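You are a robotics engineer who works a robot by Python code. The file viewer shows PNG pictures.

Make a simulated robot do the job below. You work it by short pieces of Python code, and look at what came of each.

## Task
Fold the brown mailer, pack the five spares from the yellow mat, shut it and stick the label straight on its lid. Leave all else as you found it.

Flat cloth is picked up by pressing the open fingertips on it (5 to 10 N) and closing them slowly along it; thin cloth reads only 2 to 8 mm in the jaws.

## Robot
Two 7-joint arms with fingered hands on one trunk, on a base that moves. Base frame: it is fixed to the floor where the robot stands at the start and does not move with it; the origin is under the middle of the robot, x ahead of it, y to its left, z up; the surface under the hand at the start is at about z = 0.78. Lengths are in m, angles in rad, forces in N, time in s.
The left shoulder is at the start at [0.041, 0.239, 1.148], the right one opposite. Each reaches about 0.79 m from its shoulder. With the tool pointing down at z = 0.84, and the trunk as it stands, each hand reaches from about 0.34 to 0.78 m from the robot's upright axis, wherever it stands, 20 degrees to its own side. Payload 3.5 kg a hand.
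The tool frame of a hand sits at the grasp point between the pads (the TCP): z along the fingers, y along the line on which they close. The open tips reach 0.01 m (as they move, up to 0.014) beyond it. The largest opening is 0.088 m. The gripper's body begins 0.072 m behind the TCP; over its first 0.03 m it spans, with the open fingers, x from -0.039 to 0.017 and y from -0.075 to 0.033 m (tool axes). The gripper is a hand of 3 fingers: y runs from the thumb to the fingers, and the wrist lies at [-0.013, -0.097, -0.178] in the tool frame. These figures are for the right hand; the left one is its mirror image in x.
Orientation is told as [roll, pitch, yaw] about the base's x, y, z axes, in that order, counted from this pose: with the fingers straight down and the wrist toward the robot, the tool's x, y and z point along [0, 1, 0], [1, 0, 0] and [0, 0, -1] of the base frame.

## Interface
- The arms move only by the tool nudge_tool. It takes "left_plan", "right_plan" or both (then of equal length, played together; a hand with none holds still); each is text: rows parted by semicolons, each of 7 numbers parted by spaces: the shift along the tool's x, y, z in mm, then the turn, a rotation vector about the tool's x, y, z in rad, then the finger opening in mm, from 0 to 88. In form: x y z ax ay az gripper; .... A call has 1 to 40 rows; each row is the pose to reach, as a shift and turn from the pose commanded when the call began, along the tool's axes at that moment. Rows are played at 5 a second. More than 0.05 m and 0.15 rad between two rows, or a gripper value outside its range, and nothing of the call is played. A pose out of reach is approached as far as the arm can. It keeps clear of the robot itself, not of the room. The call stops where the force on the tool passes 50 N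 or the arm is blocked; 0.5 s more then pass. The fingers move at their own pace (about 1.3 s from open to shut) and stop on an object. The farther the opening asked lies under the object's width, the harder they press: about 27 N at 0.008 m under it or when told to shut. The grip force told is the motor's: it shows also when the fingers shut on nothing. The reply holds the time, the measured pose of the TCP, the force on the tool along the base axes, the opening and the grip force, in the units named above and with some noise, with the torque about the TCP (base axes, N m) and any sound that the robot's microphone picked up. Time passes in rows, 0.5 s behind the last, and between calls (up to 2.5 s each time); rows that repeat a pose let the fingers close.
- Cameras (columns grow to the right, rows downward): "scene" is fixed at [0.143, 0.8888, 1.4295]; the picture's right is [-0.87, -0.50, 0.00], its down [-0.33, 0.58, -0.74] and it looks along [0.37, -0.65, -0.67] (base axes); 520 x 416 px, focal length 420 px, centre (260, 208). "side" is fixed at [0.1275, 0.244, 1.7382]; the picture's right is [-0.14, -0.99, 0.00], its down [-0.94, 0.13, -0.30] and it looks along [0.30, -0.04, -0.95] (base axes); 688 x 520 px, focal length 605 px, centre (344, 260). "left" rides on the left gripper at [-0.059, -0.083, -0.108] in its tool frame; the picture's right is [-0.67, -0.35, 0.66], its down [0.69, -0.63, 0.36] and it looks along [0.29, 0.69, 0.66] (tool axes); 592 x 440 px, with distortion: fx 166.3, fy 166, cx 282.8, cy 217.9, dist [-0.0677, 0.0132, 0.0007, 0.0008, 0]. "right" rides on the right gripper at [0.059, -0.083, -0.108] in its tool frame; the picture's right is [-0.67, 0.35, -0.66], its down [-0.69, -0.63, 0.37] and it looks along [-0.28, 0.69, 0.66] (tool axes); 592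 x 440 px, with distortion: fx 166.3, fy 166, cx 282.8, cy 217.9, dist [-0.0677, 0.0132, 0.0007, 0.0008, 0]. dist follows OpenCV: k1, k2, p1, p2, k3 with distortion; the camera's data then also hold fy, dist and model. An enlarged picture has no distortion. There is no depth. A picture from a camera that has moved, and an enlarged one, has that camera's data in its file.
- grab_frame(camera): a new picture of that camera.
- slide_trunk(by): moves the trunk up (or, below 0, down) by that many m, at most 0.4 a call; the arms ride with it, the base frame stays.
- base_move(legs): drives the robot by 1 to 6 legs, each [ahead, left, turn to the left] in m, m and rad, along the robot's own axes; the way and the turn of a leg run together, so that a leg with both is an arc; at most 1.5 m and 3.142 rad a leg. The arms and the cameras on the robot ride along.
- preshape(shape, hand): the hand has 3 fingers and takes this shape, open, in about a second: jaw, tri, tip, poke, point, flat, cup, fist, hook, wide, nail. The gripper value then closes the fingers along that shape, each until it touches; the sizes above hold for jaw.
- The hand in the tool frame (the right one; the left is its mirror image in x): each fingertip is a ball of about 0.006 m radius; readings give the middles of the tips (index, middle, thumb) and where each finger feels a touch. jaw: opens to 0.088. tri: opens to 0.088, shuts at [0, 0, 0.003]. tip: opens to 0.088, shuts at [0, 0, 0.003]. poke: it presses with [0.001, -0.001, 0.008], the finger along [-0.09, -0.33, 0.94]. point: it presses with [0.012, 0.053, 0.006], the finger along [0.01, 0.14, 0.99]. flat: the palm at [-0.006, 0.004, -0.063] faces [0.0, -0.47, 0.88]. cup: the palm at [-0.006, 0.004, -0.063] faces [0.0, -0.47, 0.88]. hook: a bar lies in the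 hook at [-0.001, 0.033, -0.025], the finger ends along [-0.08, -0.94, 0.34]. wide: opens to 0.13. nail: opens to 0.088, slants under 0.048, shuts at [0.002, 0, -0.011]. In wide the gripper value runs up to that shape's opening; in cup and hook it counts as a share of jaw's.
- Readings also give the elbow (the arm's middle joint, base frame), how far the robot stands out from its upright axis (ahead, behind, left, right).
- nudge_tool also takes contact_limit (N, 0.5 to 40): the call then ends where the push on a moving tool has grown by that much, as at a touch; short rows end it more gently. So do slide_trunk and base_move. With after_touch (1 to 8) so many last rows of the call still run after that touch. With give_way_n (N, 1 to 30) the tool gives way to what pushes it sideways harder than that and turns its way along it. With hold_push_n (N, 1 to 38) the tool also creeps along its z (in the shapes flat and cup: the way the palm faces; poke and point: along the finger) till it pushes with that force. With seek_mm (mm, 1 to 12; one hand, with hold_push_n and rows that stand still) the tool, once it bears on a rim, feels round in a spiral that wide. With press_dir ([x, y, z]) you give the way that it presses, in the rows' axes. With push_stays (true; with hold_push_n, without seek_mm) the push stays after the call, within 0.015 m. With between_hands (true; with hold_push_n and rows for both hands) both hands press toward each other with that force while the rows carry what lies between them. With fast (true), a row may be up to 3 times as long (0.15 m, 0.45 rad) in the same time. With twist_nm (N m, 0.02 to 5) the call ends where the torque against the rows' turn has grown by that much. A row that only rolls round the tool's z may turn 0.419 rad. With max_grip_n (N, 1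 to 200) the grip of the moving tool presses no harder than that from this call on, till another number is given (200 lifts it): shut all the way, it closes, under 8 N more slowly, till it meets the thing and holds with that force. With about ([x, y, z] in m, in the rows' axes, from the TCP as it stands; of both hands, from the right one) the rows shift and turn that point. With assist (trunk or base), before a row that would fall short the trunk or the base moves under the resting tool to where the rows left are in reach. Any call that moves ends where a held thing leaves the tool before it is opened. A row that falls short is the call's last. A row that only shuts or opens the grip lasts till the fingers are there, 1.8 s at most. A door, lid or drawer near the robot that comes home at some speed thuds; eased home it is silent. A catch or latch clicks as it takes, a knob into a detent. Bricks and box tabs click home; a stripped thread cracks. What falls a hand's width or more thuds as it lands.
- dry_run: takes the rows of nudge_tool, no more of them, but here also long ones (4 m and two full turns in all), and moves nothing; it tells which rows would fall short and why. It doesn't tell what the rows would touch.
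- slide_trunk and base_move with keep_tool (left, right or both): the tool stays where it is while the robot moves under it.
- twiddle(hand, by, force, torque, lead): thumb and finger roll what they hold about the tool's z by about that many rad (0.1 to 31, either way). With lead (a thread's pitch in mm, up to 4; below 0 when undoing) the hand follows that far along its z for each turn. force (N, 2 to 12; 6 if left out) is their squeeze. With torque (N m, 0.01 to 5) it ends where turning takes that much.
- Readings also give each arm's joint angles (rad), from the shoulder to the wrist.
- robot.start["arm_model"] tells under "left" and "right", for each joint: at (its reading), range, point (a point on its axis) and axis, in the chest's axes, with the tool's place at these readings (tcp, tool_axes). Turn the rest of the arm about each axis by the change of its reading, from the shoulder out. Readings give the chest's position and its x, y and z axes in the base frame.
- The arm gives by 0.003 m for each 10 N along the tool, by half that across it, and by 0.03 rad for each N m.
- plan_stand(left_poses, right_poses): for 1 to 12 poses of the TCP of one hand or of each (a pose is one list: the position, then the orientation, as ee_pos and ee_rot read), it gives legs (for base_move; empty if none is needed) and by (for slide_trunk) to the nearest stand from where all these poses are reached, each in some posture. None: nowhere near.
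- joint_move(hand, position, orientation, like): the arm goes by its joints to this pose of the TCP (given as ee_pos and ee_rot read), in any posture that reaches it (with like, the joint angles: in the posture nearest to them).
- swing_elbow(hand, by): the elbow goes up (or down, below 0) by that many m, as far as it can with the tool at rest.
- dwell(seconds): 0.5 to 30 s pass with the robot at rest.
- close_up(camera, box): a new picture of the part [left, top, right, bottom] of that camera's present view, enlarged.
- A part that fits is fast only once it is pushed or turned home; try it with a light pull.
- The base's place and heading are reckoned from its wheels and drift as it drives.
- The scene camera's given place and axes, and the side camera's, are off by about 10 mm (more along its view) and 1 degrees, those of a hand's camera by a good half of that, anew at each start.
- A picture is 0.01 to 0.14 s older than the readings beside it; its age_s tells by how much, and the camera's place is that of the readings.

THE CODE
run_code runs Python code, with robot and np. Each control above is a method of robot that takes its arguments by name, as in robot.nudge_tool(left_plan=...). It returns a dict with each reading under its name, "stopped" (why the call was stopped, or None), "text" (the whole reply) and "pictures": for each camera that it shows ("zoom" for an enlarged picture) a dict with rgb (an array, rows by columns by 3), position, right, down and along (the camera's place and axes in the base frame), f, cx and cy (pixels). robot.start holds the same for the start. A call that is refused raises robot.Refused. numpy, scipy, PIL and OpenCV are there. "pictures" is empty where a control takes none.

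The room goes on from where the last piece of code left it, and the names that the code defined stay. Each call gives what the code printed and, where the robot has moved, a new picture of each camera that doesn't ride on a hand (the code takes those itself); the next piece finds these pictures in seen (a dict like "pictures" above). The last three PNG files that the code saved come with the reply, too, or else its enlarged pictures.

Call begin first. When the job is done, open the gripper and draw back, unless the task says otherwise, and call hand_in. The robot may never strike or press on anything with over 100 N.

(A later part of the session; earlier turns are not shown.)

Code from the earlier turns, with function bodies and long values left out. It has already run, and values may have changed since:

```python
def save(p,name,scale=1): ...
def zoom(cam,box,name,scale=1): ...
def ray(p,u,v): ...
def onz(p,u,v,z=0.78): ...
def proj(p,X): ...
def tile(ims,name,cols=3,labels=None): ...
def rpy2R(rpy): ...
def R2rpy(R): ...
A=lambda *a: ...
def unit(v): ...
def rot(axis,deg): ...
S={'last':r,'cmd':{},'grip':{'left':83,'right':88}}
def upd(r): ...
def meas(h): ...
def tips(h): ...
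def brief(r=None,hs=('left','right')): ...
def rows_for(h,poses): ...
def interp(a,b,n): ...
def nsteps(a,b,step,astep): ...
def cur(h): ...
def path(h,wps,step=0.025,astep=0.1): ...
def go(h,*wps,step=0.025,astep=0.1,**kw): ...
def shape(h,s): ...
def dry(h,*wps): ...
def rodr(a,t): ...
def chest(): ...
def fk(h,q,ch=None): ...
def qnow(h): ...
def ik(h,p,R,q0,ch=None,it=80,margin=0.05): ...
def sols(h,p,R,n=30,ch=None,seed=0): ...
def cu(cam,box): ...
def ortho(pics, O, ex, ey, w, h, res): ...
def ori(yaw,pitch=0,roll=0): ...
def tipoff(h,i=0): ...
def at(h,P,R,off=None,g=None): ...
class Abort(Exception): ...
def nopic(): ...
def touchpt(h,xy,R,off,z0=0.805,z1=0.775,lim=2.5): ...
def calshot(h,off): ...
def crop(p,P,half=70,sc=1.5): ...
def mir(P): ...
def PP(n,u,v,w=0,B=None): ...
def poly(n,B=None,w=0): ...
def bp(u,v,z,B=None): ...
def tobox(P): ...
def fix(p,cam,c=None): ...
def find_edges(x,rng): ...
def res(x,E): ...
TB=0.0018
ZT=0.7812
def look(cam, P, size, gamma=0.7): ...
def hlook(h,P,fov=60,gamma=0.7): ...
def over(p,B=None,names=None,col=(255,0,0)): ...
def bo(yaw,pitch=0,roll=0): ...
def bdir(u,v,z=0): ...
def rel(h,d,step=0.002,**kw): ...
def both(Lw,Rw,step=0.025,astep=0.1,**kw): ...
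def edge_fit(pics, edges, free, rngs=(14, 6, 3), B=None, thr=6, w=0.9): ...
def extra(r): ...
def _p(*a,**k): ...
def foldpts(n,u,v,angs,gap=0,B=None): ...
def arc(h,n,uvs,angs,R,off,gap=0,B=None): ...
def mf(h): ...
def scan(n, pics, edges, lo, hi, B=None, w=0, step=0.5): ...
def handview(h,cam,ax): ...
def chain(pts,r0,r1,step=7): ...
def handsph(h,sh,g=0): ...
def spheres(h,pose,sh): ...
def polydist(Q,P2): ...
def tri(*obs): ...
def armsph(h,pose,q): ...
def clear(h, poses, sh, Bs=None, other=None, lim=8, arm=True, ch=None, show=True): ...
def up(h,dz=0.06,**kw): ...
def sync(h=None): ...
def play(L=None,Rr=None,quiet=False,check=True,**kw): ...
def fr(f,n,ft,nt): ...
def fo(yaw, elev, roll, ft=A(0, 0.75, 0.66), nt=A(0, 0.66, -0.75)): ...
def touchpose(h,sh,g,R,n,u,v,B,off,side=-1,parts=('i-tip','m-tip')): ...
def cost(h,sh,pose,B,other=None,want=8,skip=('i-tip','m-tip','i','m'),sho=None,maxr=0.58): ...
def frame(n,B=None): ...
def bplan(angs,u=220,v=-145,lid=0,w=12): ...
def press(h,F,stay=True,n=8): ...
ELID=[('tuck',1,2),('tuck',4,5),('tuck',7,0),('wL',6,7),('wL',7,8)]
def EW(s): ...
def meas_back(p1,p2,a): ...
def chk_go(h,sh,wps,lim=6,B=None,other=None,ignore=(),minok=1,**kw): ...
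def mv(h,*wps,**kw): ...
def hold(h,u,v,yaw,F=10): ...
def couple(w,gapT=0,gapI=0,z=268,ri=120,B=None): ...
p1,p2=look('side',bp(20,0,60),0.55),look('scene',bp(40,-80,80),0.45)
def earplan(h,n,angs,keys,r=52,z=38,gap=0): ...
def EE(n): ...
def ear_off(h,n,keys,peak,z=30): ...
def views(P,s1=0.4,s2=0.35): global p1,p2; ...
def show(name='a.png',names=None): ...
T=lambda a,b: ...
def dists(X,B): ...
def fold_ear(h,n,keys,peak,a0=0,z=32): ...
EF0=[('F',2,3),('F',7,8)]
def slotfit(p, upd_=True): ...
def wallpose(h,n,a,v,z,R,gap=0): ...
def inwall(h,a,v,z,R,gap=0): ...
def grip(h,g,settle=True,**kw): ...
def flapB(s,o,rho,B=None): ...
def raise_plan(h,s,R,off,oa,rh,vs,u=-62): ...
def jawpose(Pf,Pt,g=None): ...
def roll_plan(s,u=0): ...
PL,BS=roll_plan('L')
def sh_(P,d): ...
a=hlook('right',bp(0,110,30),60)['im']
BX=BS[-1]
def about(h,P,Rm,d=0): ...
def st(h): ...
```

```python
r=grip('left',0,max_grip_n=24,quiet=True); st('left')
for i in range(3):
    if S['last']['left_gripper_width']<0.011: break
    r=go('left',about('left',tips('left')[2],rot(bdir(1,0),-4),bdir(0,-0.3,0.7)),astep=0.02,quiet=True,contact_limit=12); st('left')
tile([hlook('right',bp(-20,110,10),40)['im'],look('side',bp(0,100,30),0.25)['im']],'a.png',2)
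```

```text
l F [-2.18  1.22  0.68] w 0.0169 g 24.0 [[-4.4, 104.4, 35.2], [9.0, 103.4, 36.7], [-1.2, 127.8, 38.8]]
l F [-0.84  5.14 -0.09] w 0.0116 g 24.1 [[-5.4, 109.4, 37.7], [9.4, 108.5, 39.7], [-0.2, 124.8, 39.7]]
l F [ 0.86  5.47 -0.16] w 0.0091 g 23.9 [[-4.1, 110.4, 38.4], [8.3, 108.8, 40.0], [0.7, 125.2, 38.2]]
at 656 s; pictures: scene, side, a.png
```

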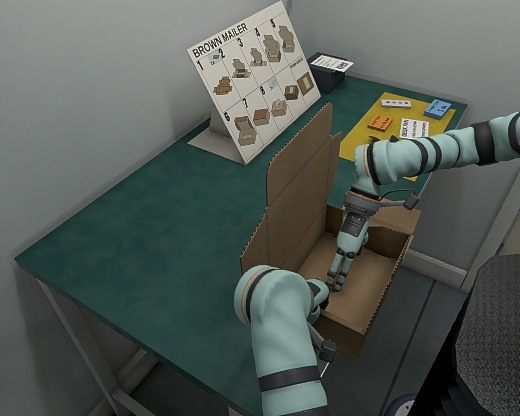

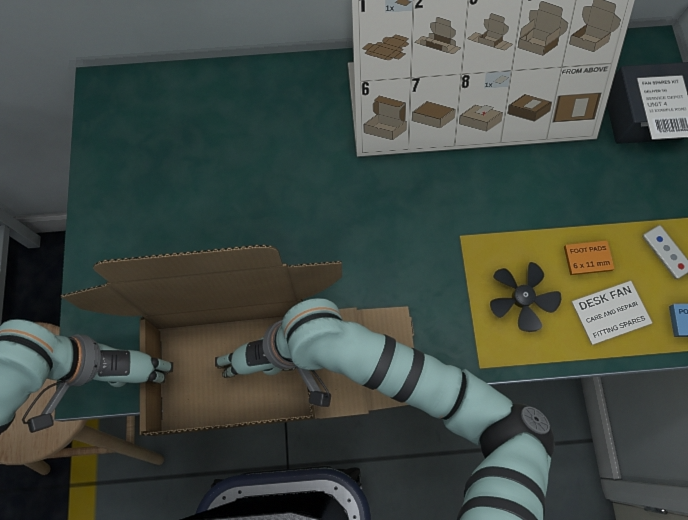

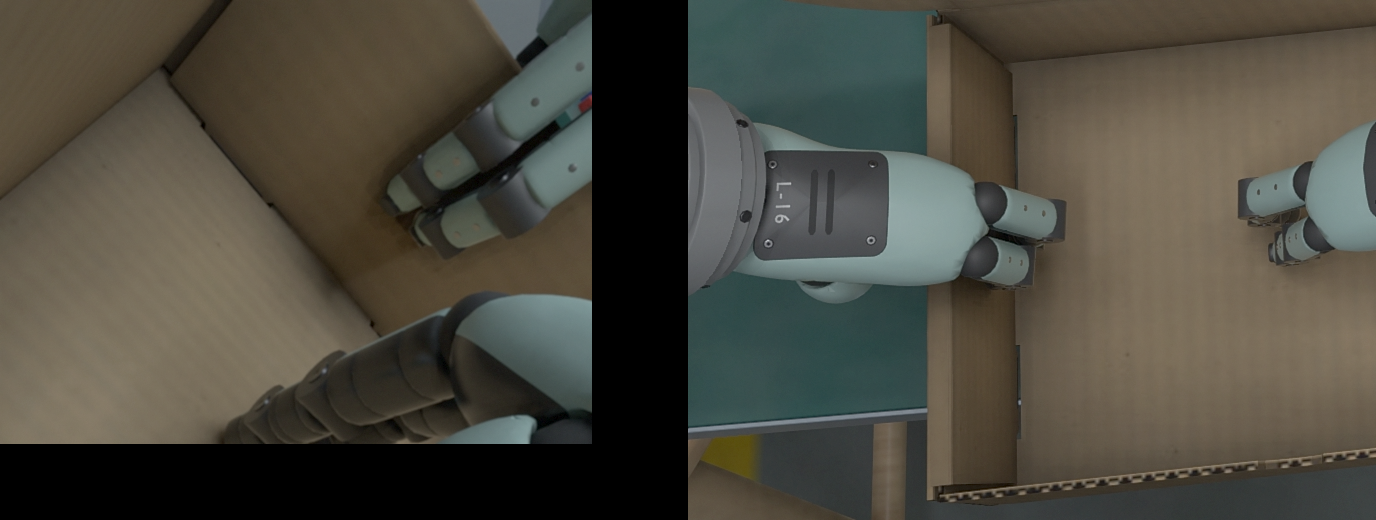

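```python
LOG=[]
def upd(r):
    if 'left_ee_pos' in r: S['last']=r
    ks=[k for k in r if any(w in k for w in ('sound','heard','micro'))]
    ls=[l for l in r['text'].split('\n') if any(w in l for w in ('sound','click','thud','crack','heard'))]
    if ks or ls: LOG.append((r.get('time_s'),ls)); print('  ** SOUND',r.get('time_s'),ls)
    return r
for i in range(3):
    r=go('left',about('left',tips('left')[2],rot(bdir(1,0),4),bdir(0,0.4,-0.4)),astep=0.02,quiet=True,contact_limit=12); st('left')
tile([hlook('right',bp(-30,114,5),20)['im'],look('side',bp(-40,110,10),0.12)['im']],'a.png',2)
```

```text
l F [-3.06  5.22 -0.24] w 0.0094 g 24.3 [[-4.7, 109.2, 37.6], [11.3, 107.5, 40.3], [0.8, 126.5, 37.1]]
l F [-0.72  3.25  0.87] w 0.0094 g 24.1 [[-4.9, 108.9, 37.1], [11.1, 107.0, 39.5], [0.9, 126.1, 38.8]]
  ** SOUND 665.6 ['heard: click, click']
  >> heard: click, click
l F [-1.84  1.75  2.76] w 0.0098 g 23.7 [[-4.9, 109.6, 36.2], [11.2, 106.6, 38.5], [1.0, 125.7, 39.1]]
at 669 s; pictures: scene, side, a.png
```

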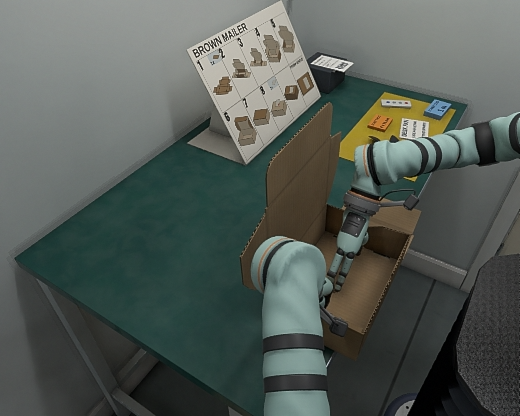

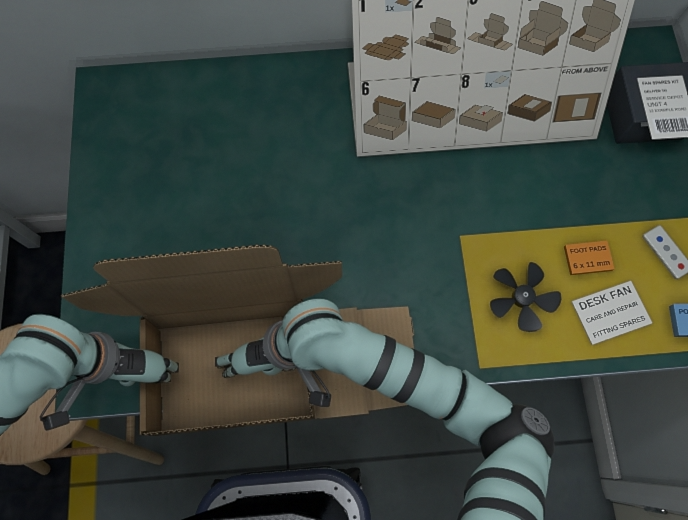

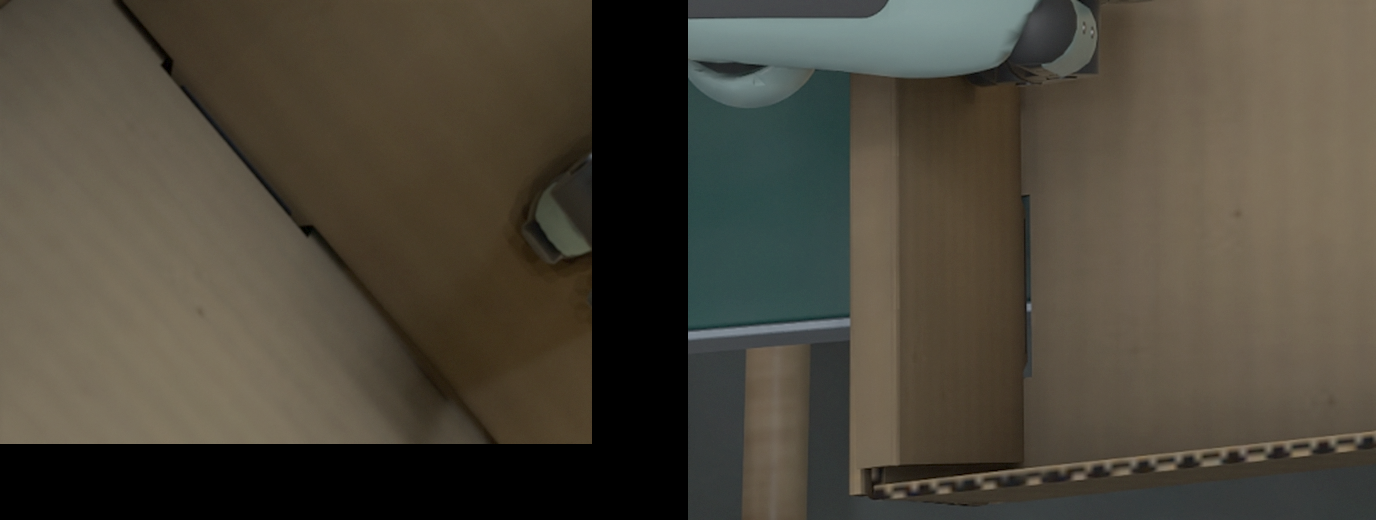

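```python
r=go('left',about('left',tips('left')[2],rot(bdir(1,0),4),bdir(0,0.4,-0.4)),astep=0.02,quiet=True,contact_limit=10); st('left')
grip('left',30,quiet=True); up('left',0.085)
BX.update(oL=90,sL=90,iL=90)
mv('left',(bp(-10,260,130),bo(-88,-10)))
views(bp(0,60,40),0.4,0.35); BX['F']=scan('F',[p1,p2],EF0,80,98); BX['B']=scan('B',[p1,p2],ELID+EW('R'),78,98); scan('oL',[p1,p2],[('oL',1,2),('oL',3,0),('oL',2,3)],75,98)
tile([p1['im'],p2['im']],'a.png',2)
```

```text
l F [-1.15  2.63  6.06] w 0.01 g 24.3 [[-5.4, 107.4, 35.3], [9.2, 108.1, 38.2], [-0.2, 124.9, 39.7]]
  ** SOUND 676.2 ['heard: click, click']
  >> heard: click, click
scan F [(89.0, 409), (90.5, 367), (85.5, 118)]
scan B [(88.0, 188), (93.0, 127), (97.5, 103)]
scan oL [(89.0, 494), (95.0, 253), (86.0, 77)]
at 683 s; pictures: scene, side, a.png
```

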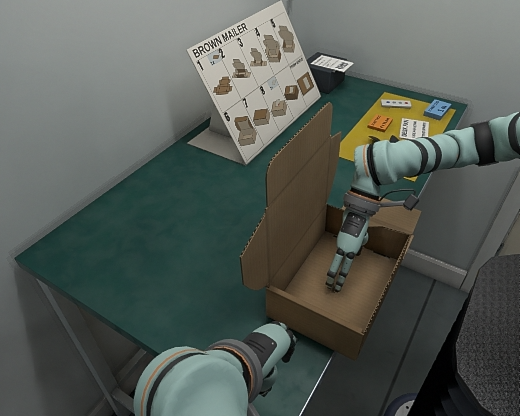

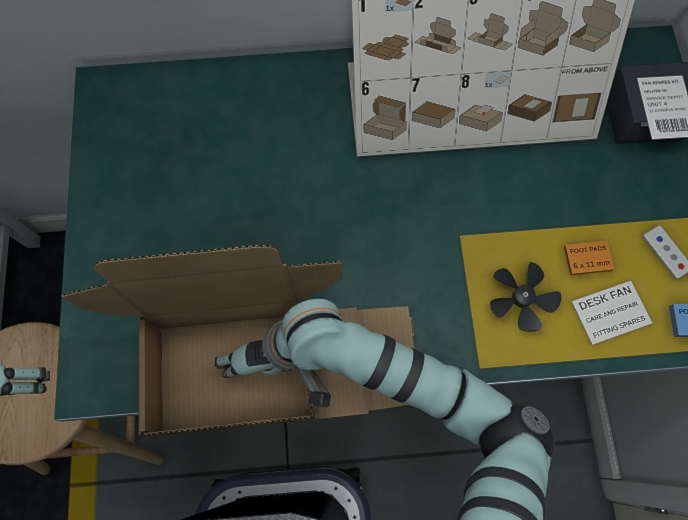

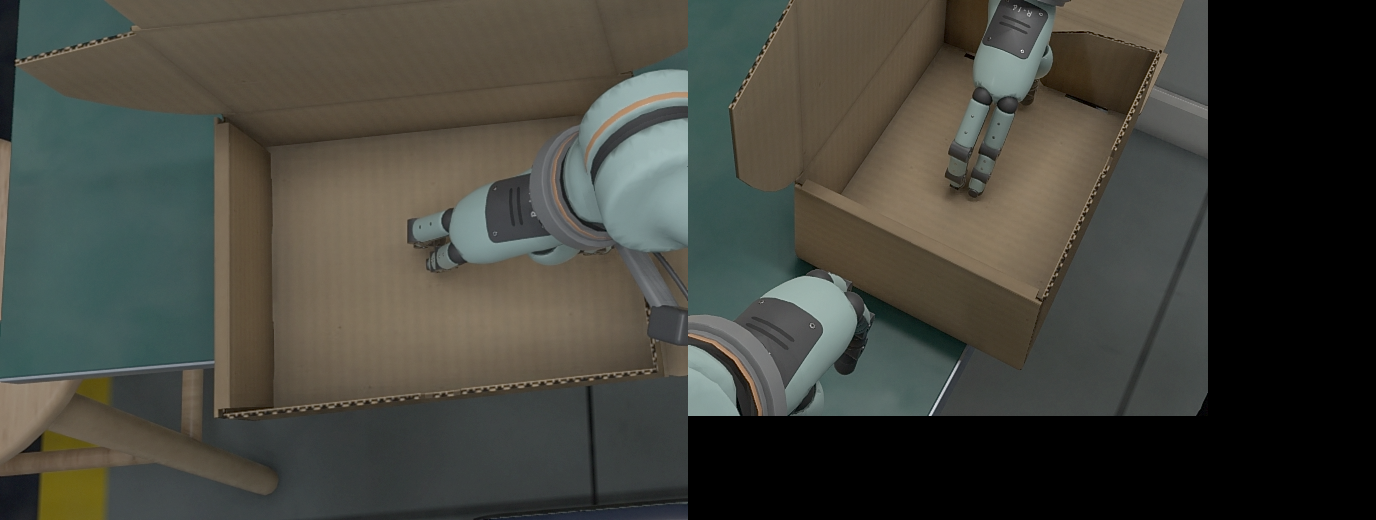

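```python
print('inner foot',tobox(onz(p1,272,200,ZT+TB)),tobox(onz(p1,274,380,ZT+TB)))
up('right',0.11); mv('right',(bp(-10,-260,130),bo(85,-15)))
grip('left',88,quiet=True)
mv('left',(bp(0,40,125),bo(-88,0)))
hold('left',0,40,-88)
shape('right','nail'); sync('right'); grip('right',60,quiet=True); THR=tipoff('right',2); print(THR)
p=look('side',bp(0,-150,0),0.4); BX=edge_fit([p],[('oR',1,2),('oR',3,0),('iR',1,2),('iR',3,0),('iR',2,3)],['x','y','th'],rngs=(6,3,2))
Rt=bo(72,-42); P0=PP('iR',-66,-274,-10)
mv('right',at('right',P0+bdir(-8,-30,45),Rt,THR),at('right',P0+bdir(-8,-30,0),Rt,THR))
THR=tipoff('right',2)
r=go('right',at('right',P0,Rt,THR),step=0.003,contact_limit=2); print(tobox(tips('right')[2]))
views(bp(0,-170,30),0.35,0.3); BX['eFR']=scan('eFR',[p2],EE('eFR'),80,105); BX['eBR']=scan('eBR',[p2],EE('eBR'),80,105); show()
```

```text
inner foot [ 46.686  111.7635   1.8   ] [-60.7308 111.6212   1.8   ]
  STOP: stopped in row 7 (left hand): touch
L [0.2712 0.4368 0.7924] rpy [  0.3  -0.5 -89.3] F [1.5, 2.1, 10.4] w 0.0817 g 0.1 {'mean force': [0.46, 1.96, 8.24], 'touch': [None, [0.007, 0.0521, 0.009], None]}
[-0.0004 -0.0367 -0.0058]
fit 24 inl 20 {'x': 0.271, 'y': 0.3978, 'th': -1.5}
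R [0.2072 0.1597 0.792 ] rpy [ -0.2 -42.2  70.9] F [-0.2, 0.1, -0.3] w 0.0597 g 0.1 
[ -66.5025 -269.4446   -9.5379]
scan eFR [(94.5, 239), (97.0, 164), (102.0, 136)]
scan eBR [(88.5, 199), (94.0, 49), (95.0, 45)]
at 720 s; pictures: scene, side, a.png
```

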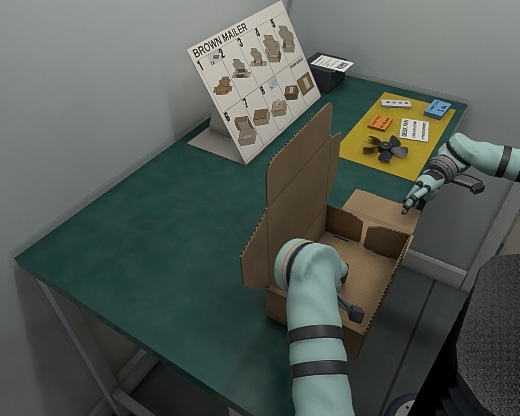

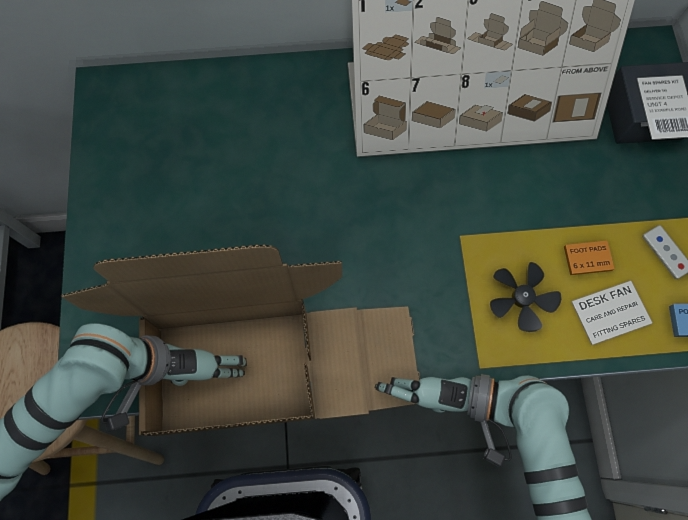

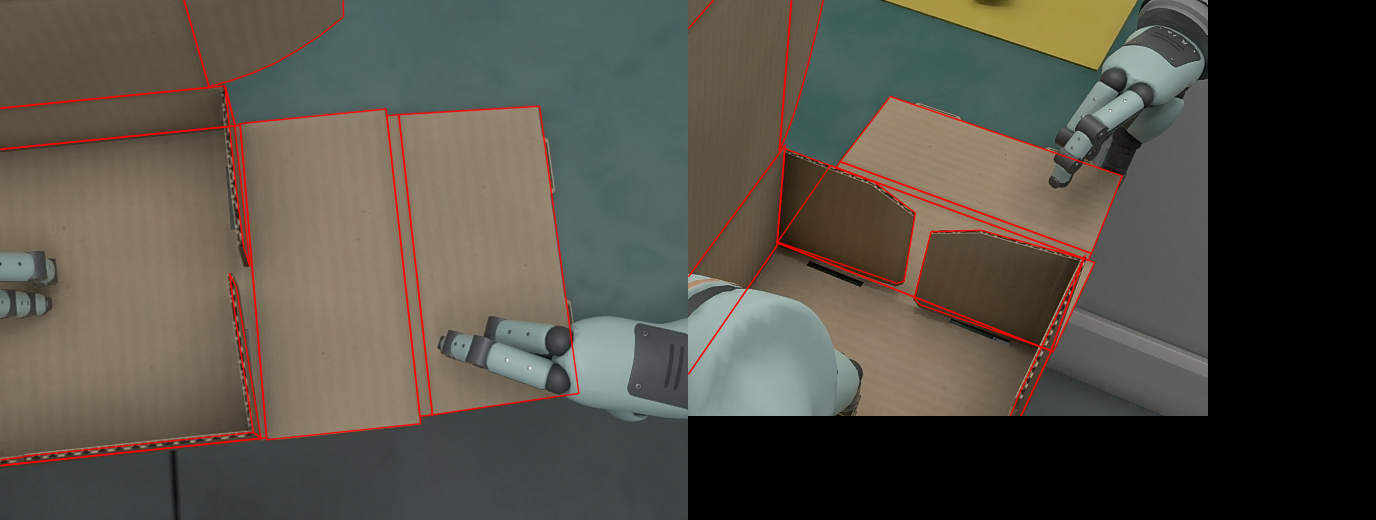

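```python
PL,BS=raise_plan('right','R',Rt,THR,[0,2,5,9,14,20,26,33,40,47,54,61,68,75,80,84,88,90,90],[0,4,8,10,12]+[14]*12+[16,22],[275,275,275,274,273,272,270,269]+[268]*11,u=-63)
r=go('right',*PL,step=0.008,contact_limit=5); print(mf('right'))
BX=flapB('R',90,22); views(bp(0,-120,90),0.35,0.35); show('b.png')
if not r['stopped']:
    PL,BS=raise_plan('right','R',Rt,THR,[88,80,70,60,50,42],[16,14,12,10,8,6],[268]*6)
    go('right',*PL,step=0.012,quiet=True); go('right',(cur('right')[0]+bdir(0,-55,10),),quiet=True)
    shape('right','jaw'); sync('right'); grip('right',70,quiet=True,max_grip_n=15); print(S['last']['right_fingertips'])
    views(bp(0,-150,70),0.35,0.35)
    BX.update(sR=3,iR=2); BX['oR']=scan('oR',[p1,p2],[('oR',1,2),('oR',3,0),('iR',2,3)],40,85)
    PL,BS=roll_plan('R'); clear('right',PL,'jaw',BS,other=('left',cur('left'),'jaw'),lim=3)
```

```text
R [0.215  0.3254 0.9466] rpy [ -0.1 -42.   70.5] F [0.4, -2.0, -0.4] w 0.0598 g 0.1 {'touch': [None, None, [0.004, -0.0374, 0.0022]]}
[-0.78 -1.45  0.83]
[[0.0053, 0.0402, 0.0032], [-0.0083, 0.041, 0.0026], [-0.0003, -0.0409, 0.0024]]
scan oR [(58.0, 360), (60.5, 267), (43.5, 251)]
right gaps m/iR:-5@0 i-tip/iR:-1@18 m-tip/iR:-0@12 t-tip/oR:-0@19 i-tip/eFR:0@24 t-tip/eBR:2@24 | unreach []
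at 740 s; pictures: scene, side, b.png
```

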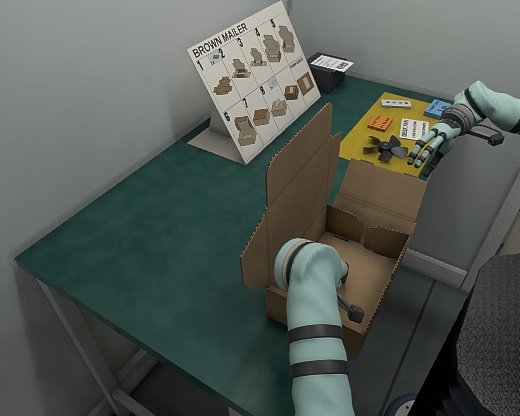

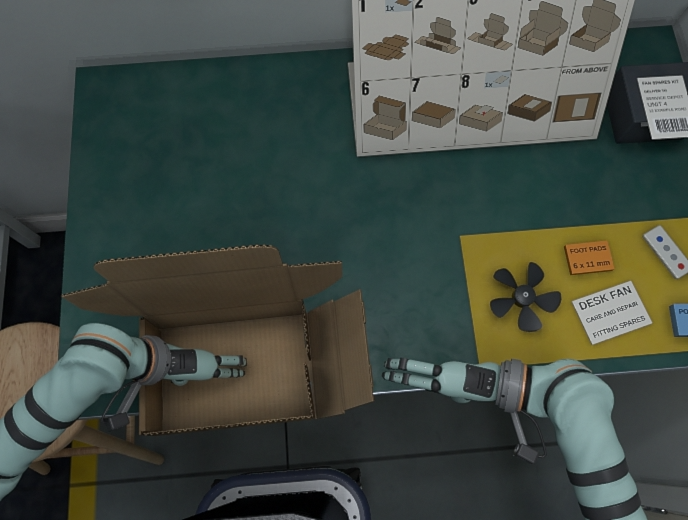

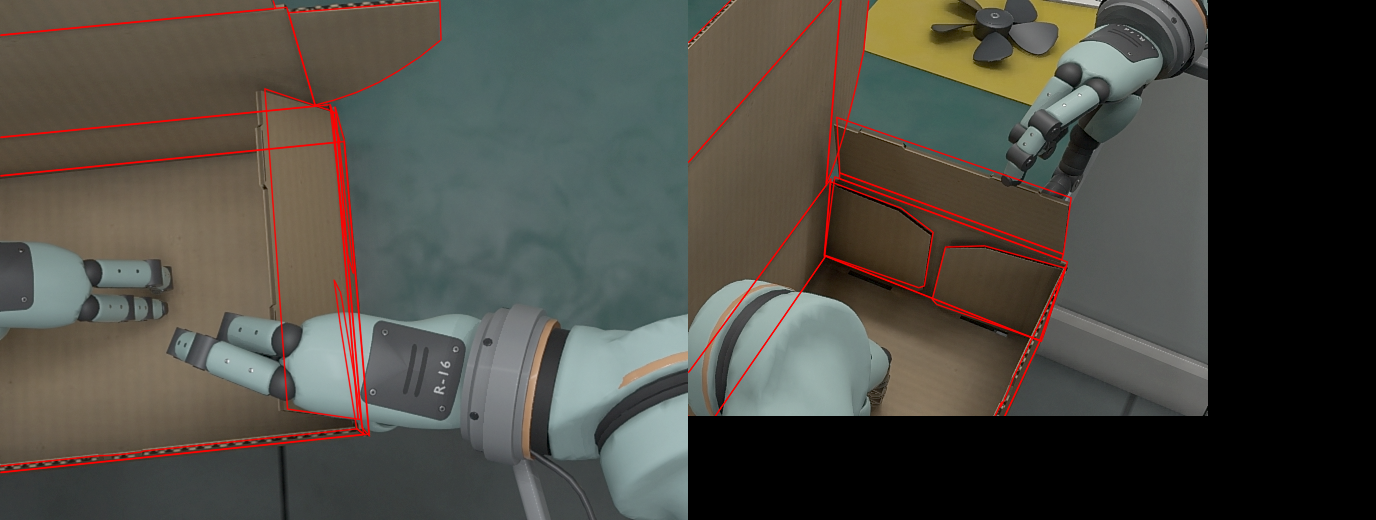

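```python
s0=PL[0]
mv('right',(s0[0]+bdir(0,-40,0),s0[1]),minok=-3)
r=go('right',*PL[:14],step=0.01,contact_limit=8,quiet=True); st('right')
a=look('side',bp(0,-90,70),0.3)['im']
if not r['stopped']:
    r=go('right',*sh_(PL[14:19],bdir(0,-1,0.5)),step=0.01,contact_limit=10,quiet=True); st('right')
if not r['stopped']:
    r=go('right',*sh_(PL[19:21],bdir(0,-1,2.5)),*sh_(PL[21:23],bdir(0,-1,5)),step=0.01,contact_limit=10,quiet=True); st('right')
tile([a,hlook('left',bp(0,-110,30),60)['im']],'a.png',2)
```

```text
r F [-0.25 -1.44  1.43] w 0.0644 g 3.6 [[-7.2, -55.7, 79.7], [6.1, -55.2, 81.3], [-2.0, -126.6, 57.8]]
r F [-0.27 -0.36  1.9 ] w 0.0396 g 0.4 [[-3.6, -76.6, 47.7], [10.6, -74.2, 47.0], [1.5, -126.4, 51.9]]
  STOP: stopped in row 4 (right hand): the held thing left the tool; the commanded pose is now the measured one
r F [0.67 1.83 0.18] w 0.0202 g 1.7 [[-7.6, -93.9, 37.1], [6.4, -93.7, 38.2], [-2.8, -127.2, 45.4]]
at 758 s; pictures: scene, side, a.png
```

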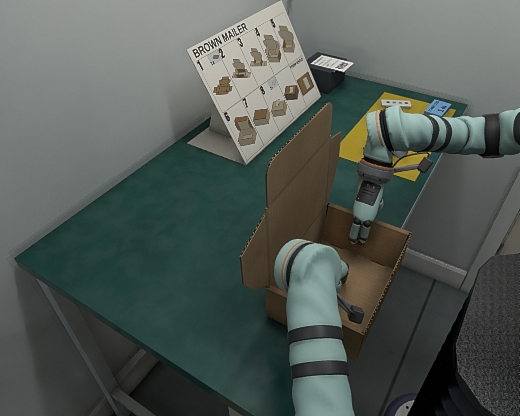

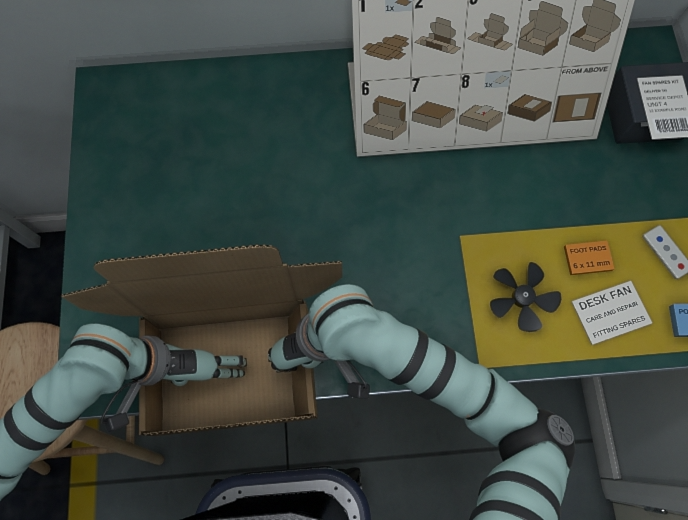

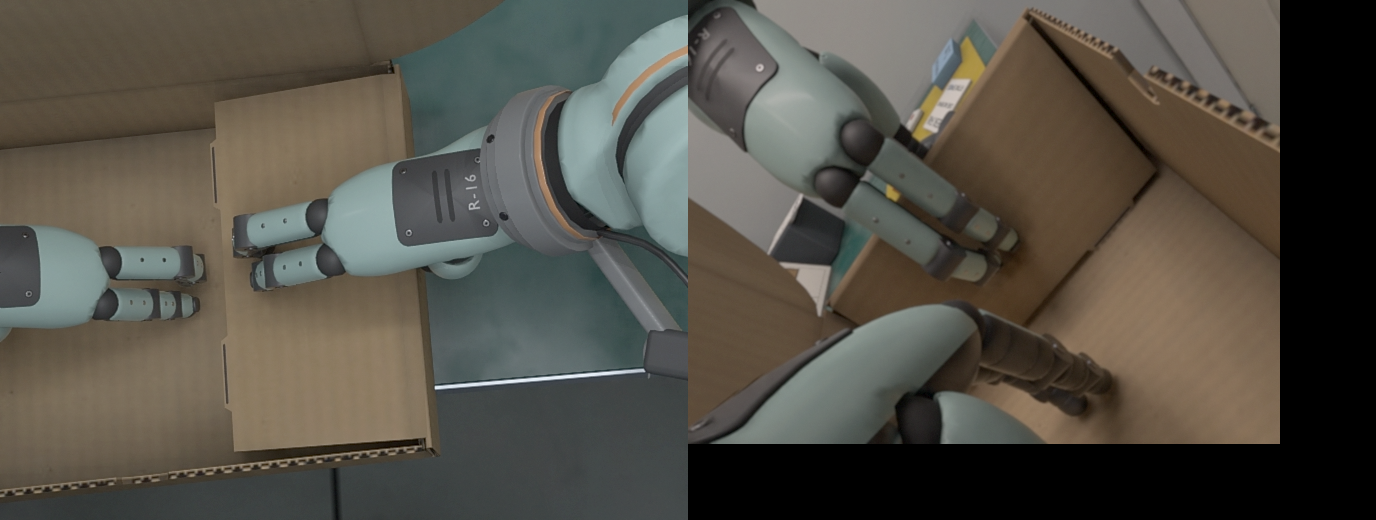

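```python
Pt=tips('right')[2]; P=about('right',Pt,rot(bdir(1,0),4),bdir(0,-3,0.3))
r=go('right',(P[0],P[1],12),quiet=True,max_grip_n=24); st('right')
r=grip('right',0,quiet=True); st('right')
for i in range(4):
    if S['last']['right_gripper_width']<0.0103: break
    fy=S['last']['right_mean force'][1]
    r=go('right',about('right',tips('right')[2],rot(bdir(1,0),3.5),bdir(0,float(np.clip(0.3*fy,-2,2)),0.3)),astep=0.02,quiet=True,contact_limit=12); st('right')
tile([hlook('left',bp(-20,-110,10),40)['im'],look('side',bp(0,-100,30),0.25)['im']],'a.png',2)
```

```text
r F [ 0.97  3.66 -0.23] w 0.0164 g 17.7 [[-8.3, -97.8, 40.7], [8.0, -97.2, 41.3], [-2.9, -125.2, 45.3]]
r F [-0.39  2.9   0.13] w 0.016 g 23.8 [[-4.4, -99.3, 38.8], [6.6, -99.1, 39.9], [-1.5, -126.5, 42.6]]
r F [-1.32 -1.5  -1.95] w 0.0143 g 24.5 [[-9.7, -104.4, 41.0], [7.6, -100.3, 42.6], [-1.8, -125.1, 43.6]]
r F [-0.25 -2.19 -2.88] w 0.0099 g 23.7 [[-10.5, -105.0, 44.5], [7.9, -103.8, 45.3], [-2.6, -125.3, 46.2]]
at 769 s; pictures: scene, side, a.png
```

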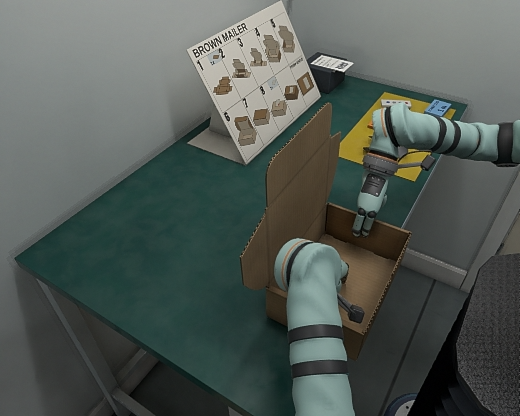

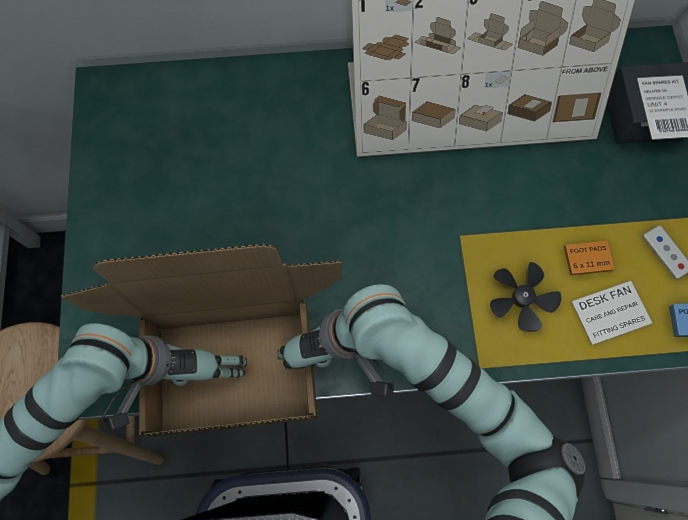

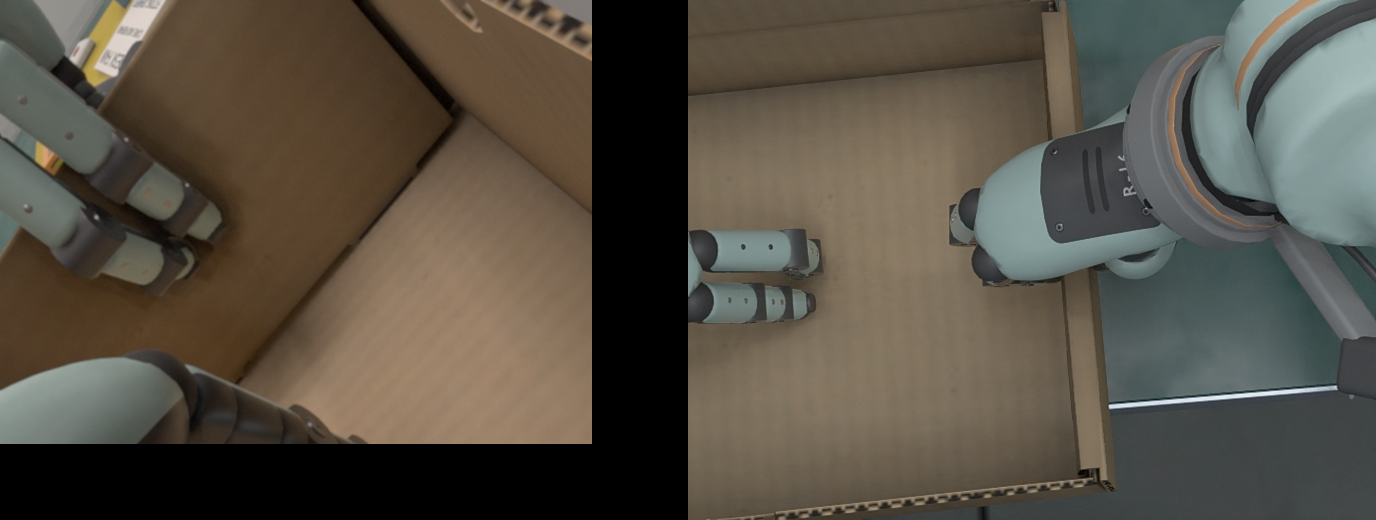

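```python
r=go('right',about('right',tips('right')[2],rot(bdir(1,0),3),bdir(0,-0.5,-2.0)),astep=0.02,quiet=True,contact_limit=12); st('right')
n0=len(LOG)
for i in range(5):
    r=go('right',about('right',tips('right')[2],rot(bdir(1,0),-4),bdir(0,-0.3,-0.7)),astep=0.02,quiet=True,contact_limit=10); st('right')
    if len(LOG)>n0 and S['last']['right_mean force'][2]>4: break
tile([hlook('left',bp(-30,-114,5),25)['im'],look('side',bp(0,-100,30),0.25)['im']],'a.png',2)
```

```text
r F [-1.14 -4.    0.2 ] w 0.0057 g 23.9 [[-5.1, -107.3, 45.0], [7.3, -106.4, 45.6], [-1.3, -123.6, 44.0]]
r F [ 0.17 -5.31  2.98] w 0.0057 g 24.1 [[-5.4, -107.1, 44.1], [7.0, -106.2, 44.6], [-1.6, -123.5, 44.3]]
r F [-0.53 -3.68  4.95] w 0.0058 g 23.9 [[-5.5, -107.2, 42.2], [6.9, -106.3, 42.7], [-1.7, -123.5, 43.6]]
r F [ 1.89 -2.66  8.52] w 0.0059 g 23.7 [[-4.0, -108.3, 41.6], [8.4, -107.3, 42.0], [-0.3, -124.5, 44.0]]
  ** SOUND 780.6 ['heard: click, click']
  >> heard: click, click
r F [-0.01 -1.14  9.91] w 0.0062 g 24.3 [[-3.9, -108.5, 40.6], [11.0, -107.1, 41.5], [-0.2, -124.5, 44.2]]
at 782 s; pictures: scene, side, a.png
```

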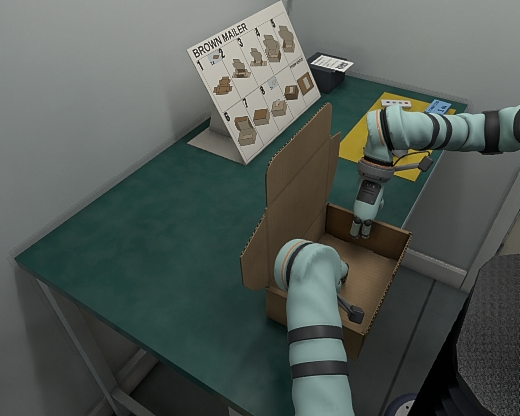

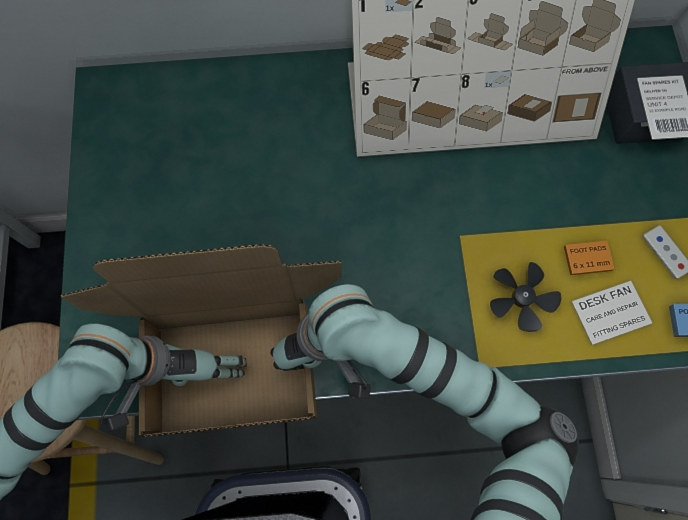

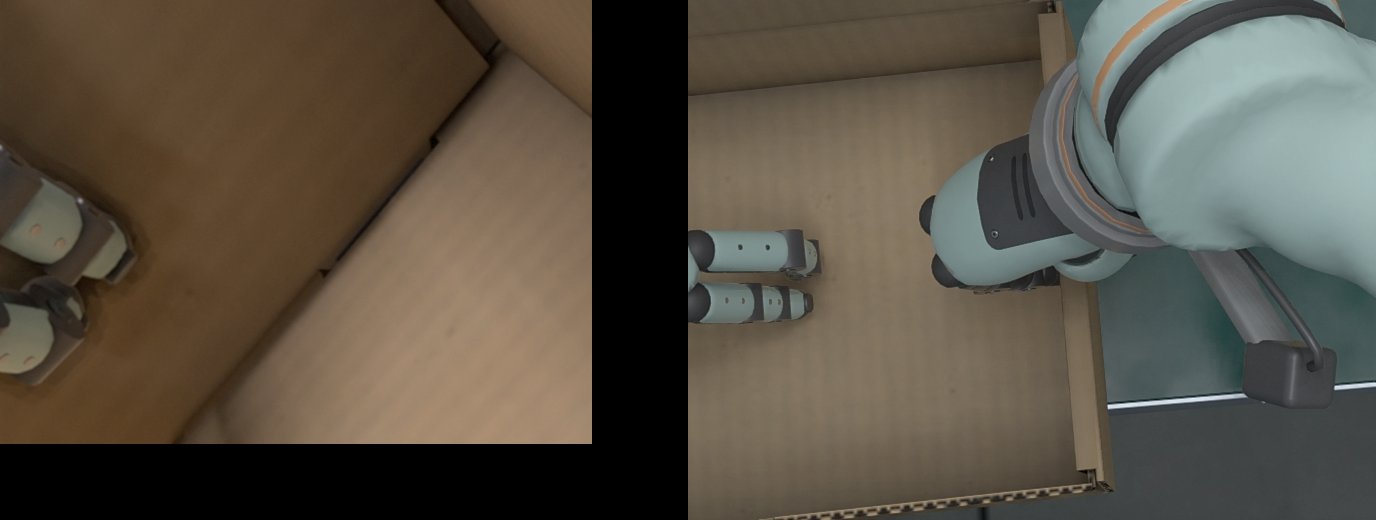

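```python
grip('right',30,quiet=True); up('right',0.085)
BX.update(oR=90,sR=90,iR=90,eFR=90,eBR=90,eFL=90,eBL=90)
up('left',0.11)
both([(bp(-10,290,130),bo(-80,-10))],[(bp(-10,-250,130),bo(85,-10))],quiet=True)
views(bp(0,0,40),0.42,0.42); BX['F']=scan('F',[p1,p2],EF0,80,98); BX['B']=scan('B',[p1,p2],ELID+EW('R'),78,98); scan('oR',[p1,p2],[('oR',1,2),('oR',3,0),('oR',2,3)],75,98)
tile([p1['im'],over(p2,names=['iR','iL','F','B','lid'])],'a.png',2)
```

```text
** SOUND 784.1 ['heard: click, click, click, click']
  >> heard: click, click, click, click
  !! left off by [ 0.0001 -0.0039 -0.0033]
scan F [(87.0, 379), (89.0, 290), (85.5, 166)]
scan B [(87.5, 227), (93.0, 75), (84.0, 72)]
scan oR [(95.5, 464), (90.0, 464), (83.5, 53)]
at 792 s; pictures: scene, side, a.png
```

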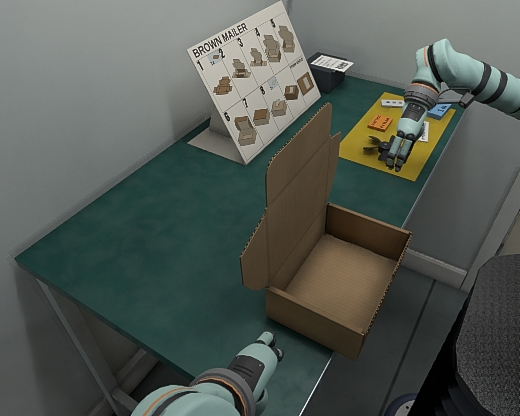

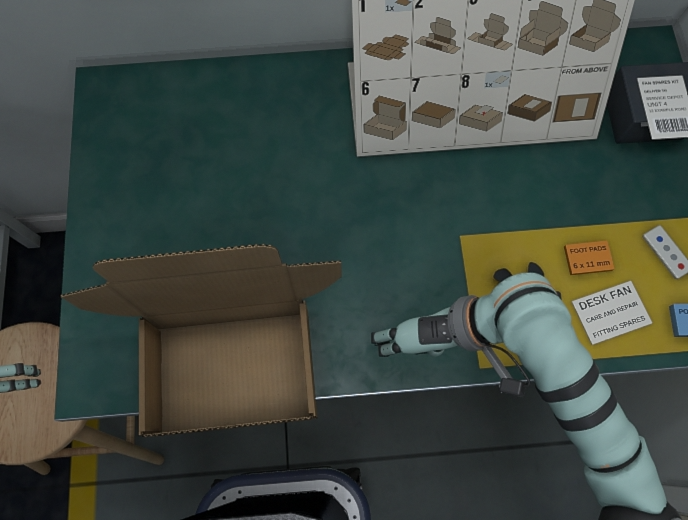

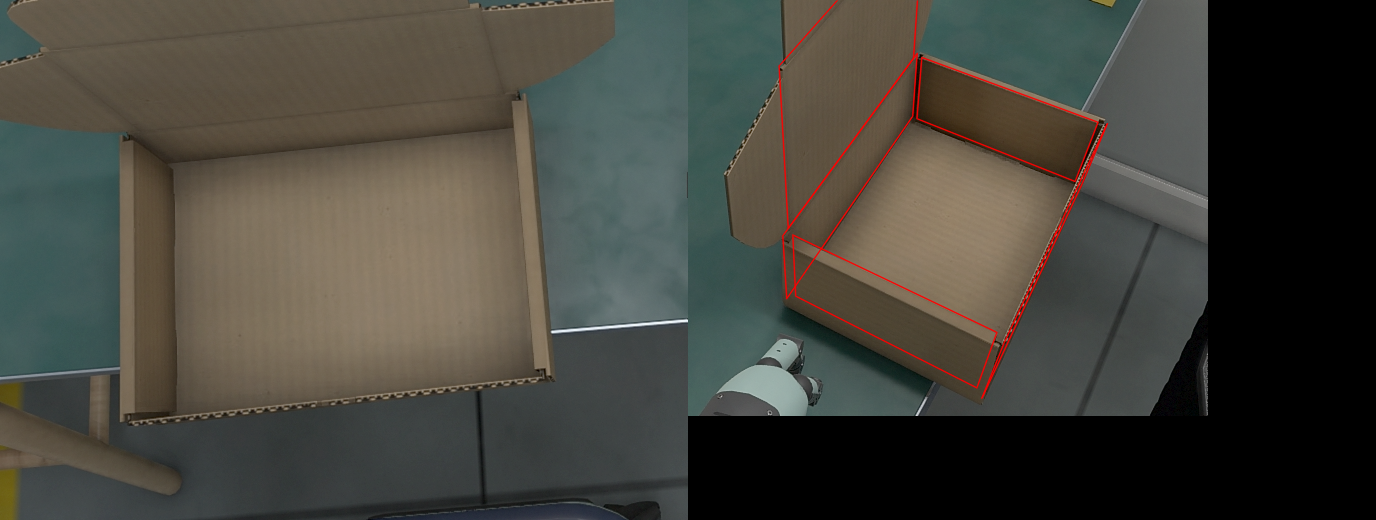

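```python
a=look('scene',bp(44,-112,5),0.07); b=look('scene',bp(-44,-112,5),0.07); c=look('side',bp(0,112,5),0.15)
tile([(255*(k['rgb']/255.)**0.5) for k in (a,b,c)],'a.png',3) if False else None
tile([(255*(k['rgb']/255.)**0.5) for k in (a,b)],'a.png',2); tile([(255*(c['rgb']/255.)**0.55)],'b.png',1)
```

```text
at 792 s; pictures: a.png, b.png
```

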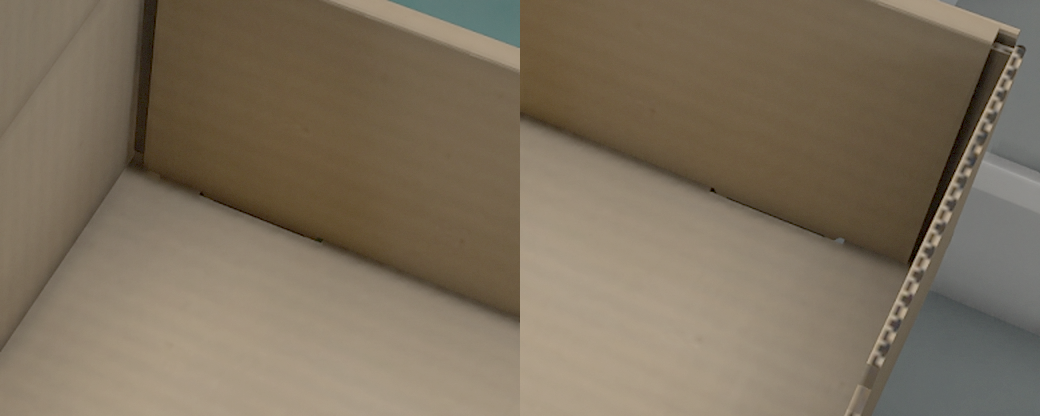

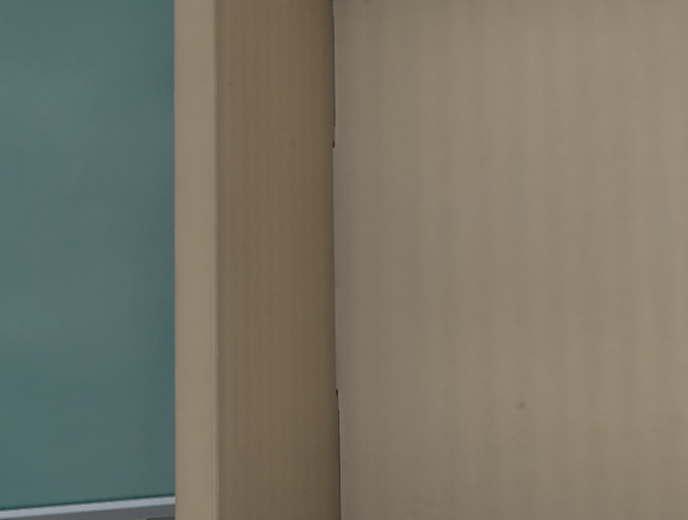

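```python
BX.update(F=88,B=88)
Lp=(bp(12,116.5,63),bo(-90,-8),32); Rp=(bp(12,-116.5,63),bo(90,-8),32)
clear('left',[Lp],'jaw',lim=12); clear('right',[Rp],'jaw',lim=12)
upz=lambda P,d: (P[0]+A(0,0,d),P[1],P[2])
both([upz(Lp,0.06)],[upz(Rp,0.06)],quiet=True)
both([Lp],[Rp],step=0.008,contact_limit=4,quiet=True)
r=both([(None,None,0)],[(None,None,0)],max_grip_n=9)
d=A(0.062,-0.125,0)
pl,pr=cur('left')[0],cur('right')[0]
r=both([(pl+A(0,0,.008),),(pl+d+A(0,0,.008),)],[(pr+A(0,0,.008),),(pr+d+A(0,0,.008),)],step=0.005,contact_limit=8)
r=both([(pl+d+A(0,0,-.001),)],[(pr+d+A(0,0,-.001),)],step=0.002,contact_limit=2.5)
both([(None,None,32)],[(None,None,32)],quiet=True)
BX['x']+=d[0]; BX['y']+=d[1]; sync()
both([(cur('left')[0]+A(0,0,0.06),),(bp(-30,300,130),bo(-70,-10))],[(cur('right')[0]+A(0,0,0.06),),(bp(-30,-200,150),bo(70,-10))],quiet=True)
views(bp(0,0,40),0.42,0.42); show()
```

```text
left gaps t-tip/oL:10@0 | unreach []
right gaps t-tip/oR:10@0 | unreach []
L [0.2858 0.5131 0.8436] rpy [  0.1  -7.8 -91.4] F [0.4, -0.8, 0.7] w 0.0061 g 8.9 {'mean force': [0.26, -0.35, 0.28], 'touch': [[-0.0052, 0.0012, 0.003], [0.0095, 0.0025, 0.0021], [0.0003, -0.0078, 0.0032]]}
R [0.278  0.2806 0.8439] rpy [-0.1 -8.  88.5] F [0.8, 1.3, 0.6] w 0.0027 g 8.8 {'mean force': [-0.25, 0.47, 0.23], 'touch': [[0.0058, 0.0034, 0.0035], [-0.0096, 0.0044, 0.0042], [0.0, -0.0051, 0.0022]]}
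L [0.3474 0.3884 0.8514] rpy [  0.1  -7.8 -91.4] F [0.8, -1.8, -1.9] w 0.0052 g 8.7 {'touch': [[-0.0046, 0.0031, 0.0028], [0.0102, 0.0031, 0.003], [-0.0003, -0.0067, 0.0028]]}
R [0.3403 0.154  0.8514] rpy [ 0.1 -8.1 88.5] F [-0.5, 2.7, -0.5] w 0.0036 g 9.2 {'touch': [[0.0057, 0.0038, 0.0027], [-0.0087, 0.0037, 0.0044], [0.0007, -0.0054, 0.0033]]}
L [0.3486 0.3881 0.8434] rpy [  0.1  -7.7 -91.4] F [-1.2, 0.6, 0.8] w 0.0053 g 8.6 {'touch': [[-0.0052, 0.0026, 0.0022], [0.0095, 0.0021, 0.0027], [-0.0004, -0.0079, 0.003]]}
R [0.3384 0.1573 0.8425] rpy [-0.1 -8.  88.5] F [-0.9, -0.5, 0.0] w 0.004 g 9.5 {'touch': [[0.0061, 0.0029, 0.0028], [-0.0089, 0.0028, 0.004], [0.0015, -0.0068, 0.0029]]}
at 812 s; pictures: scene, side, a.png
```

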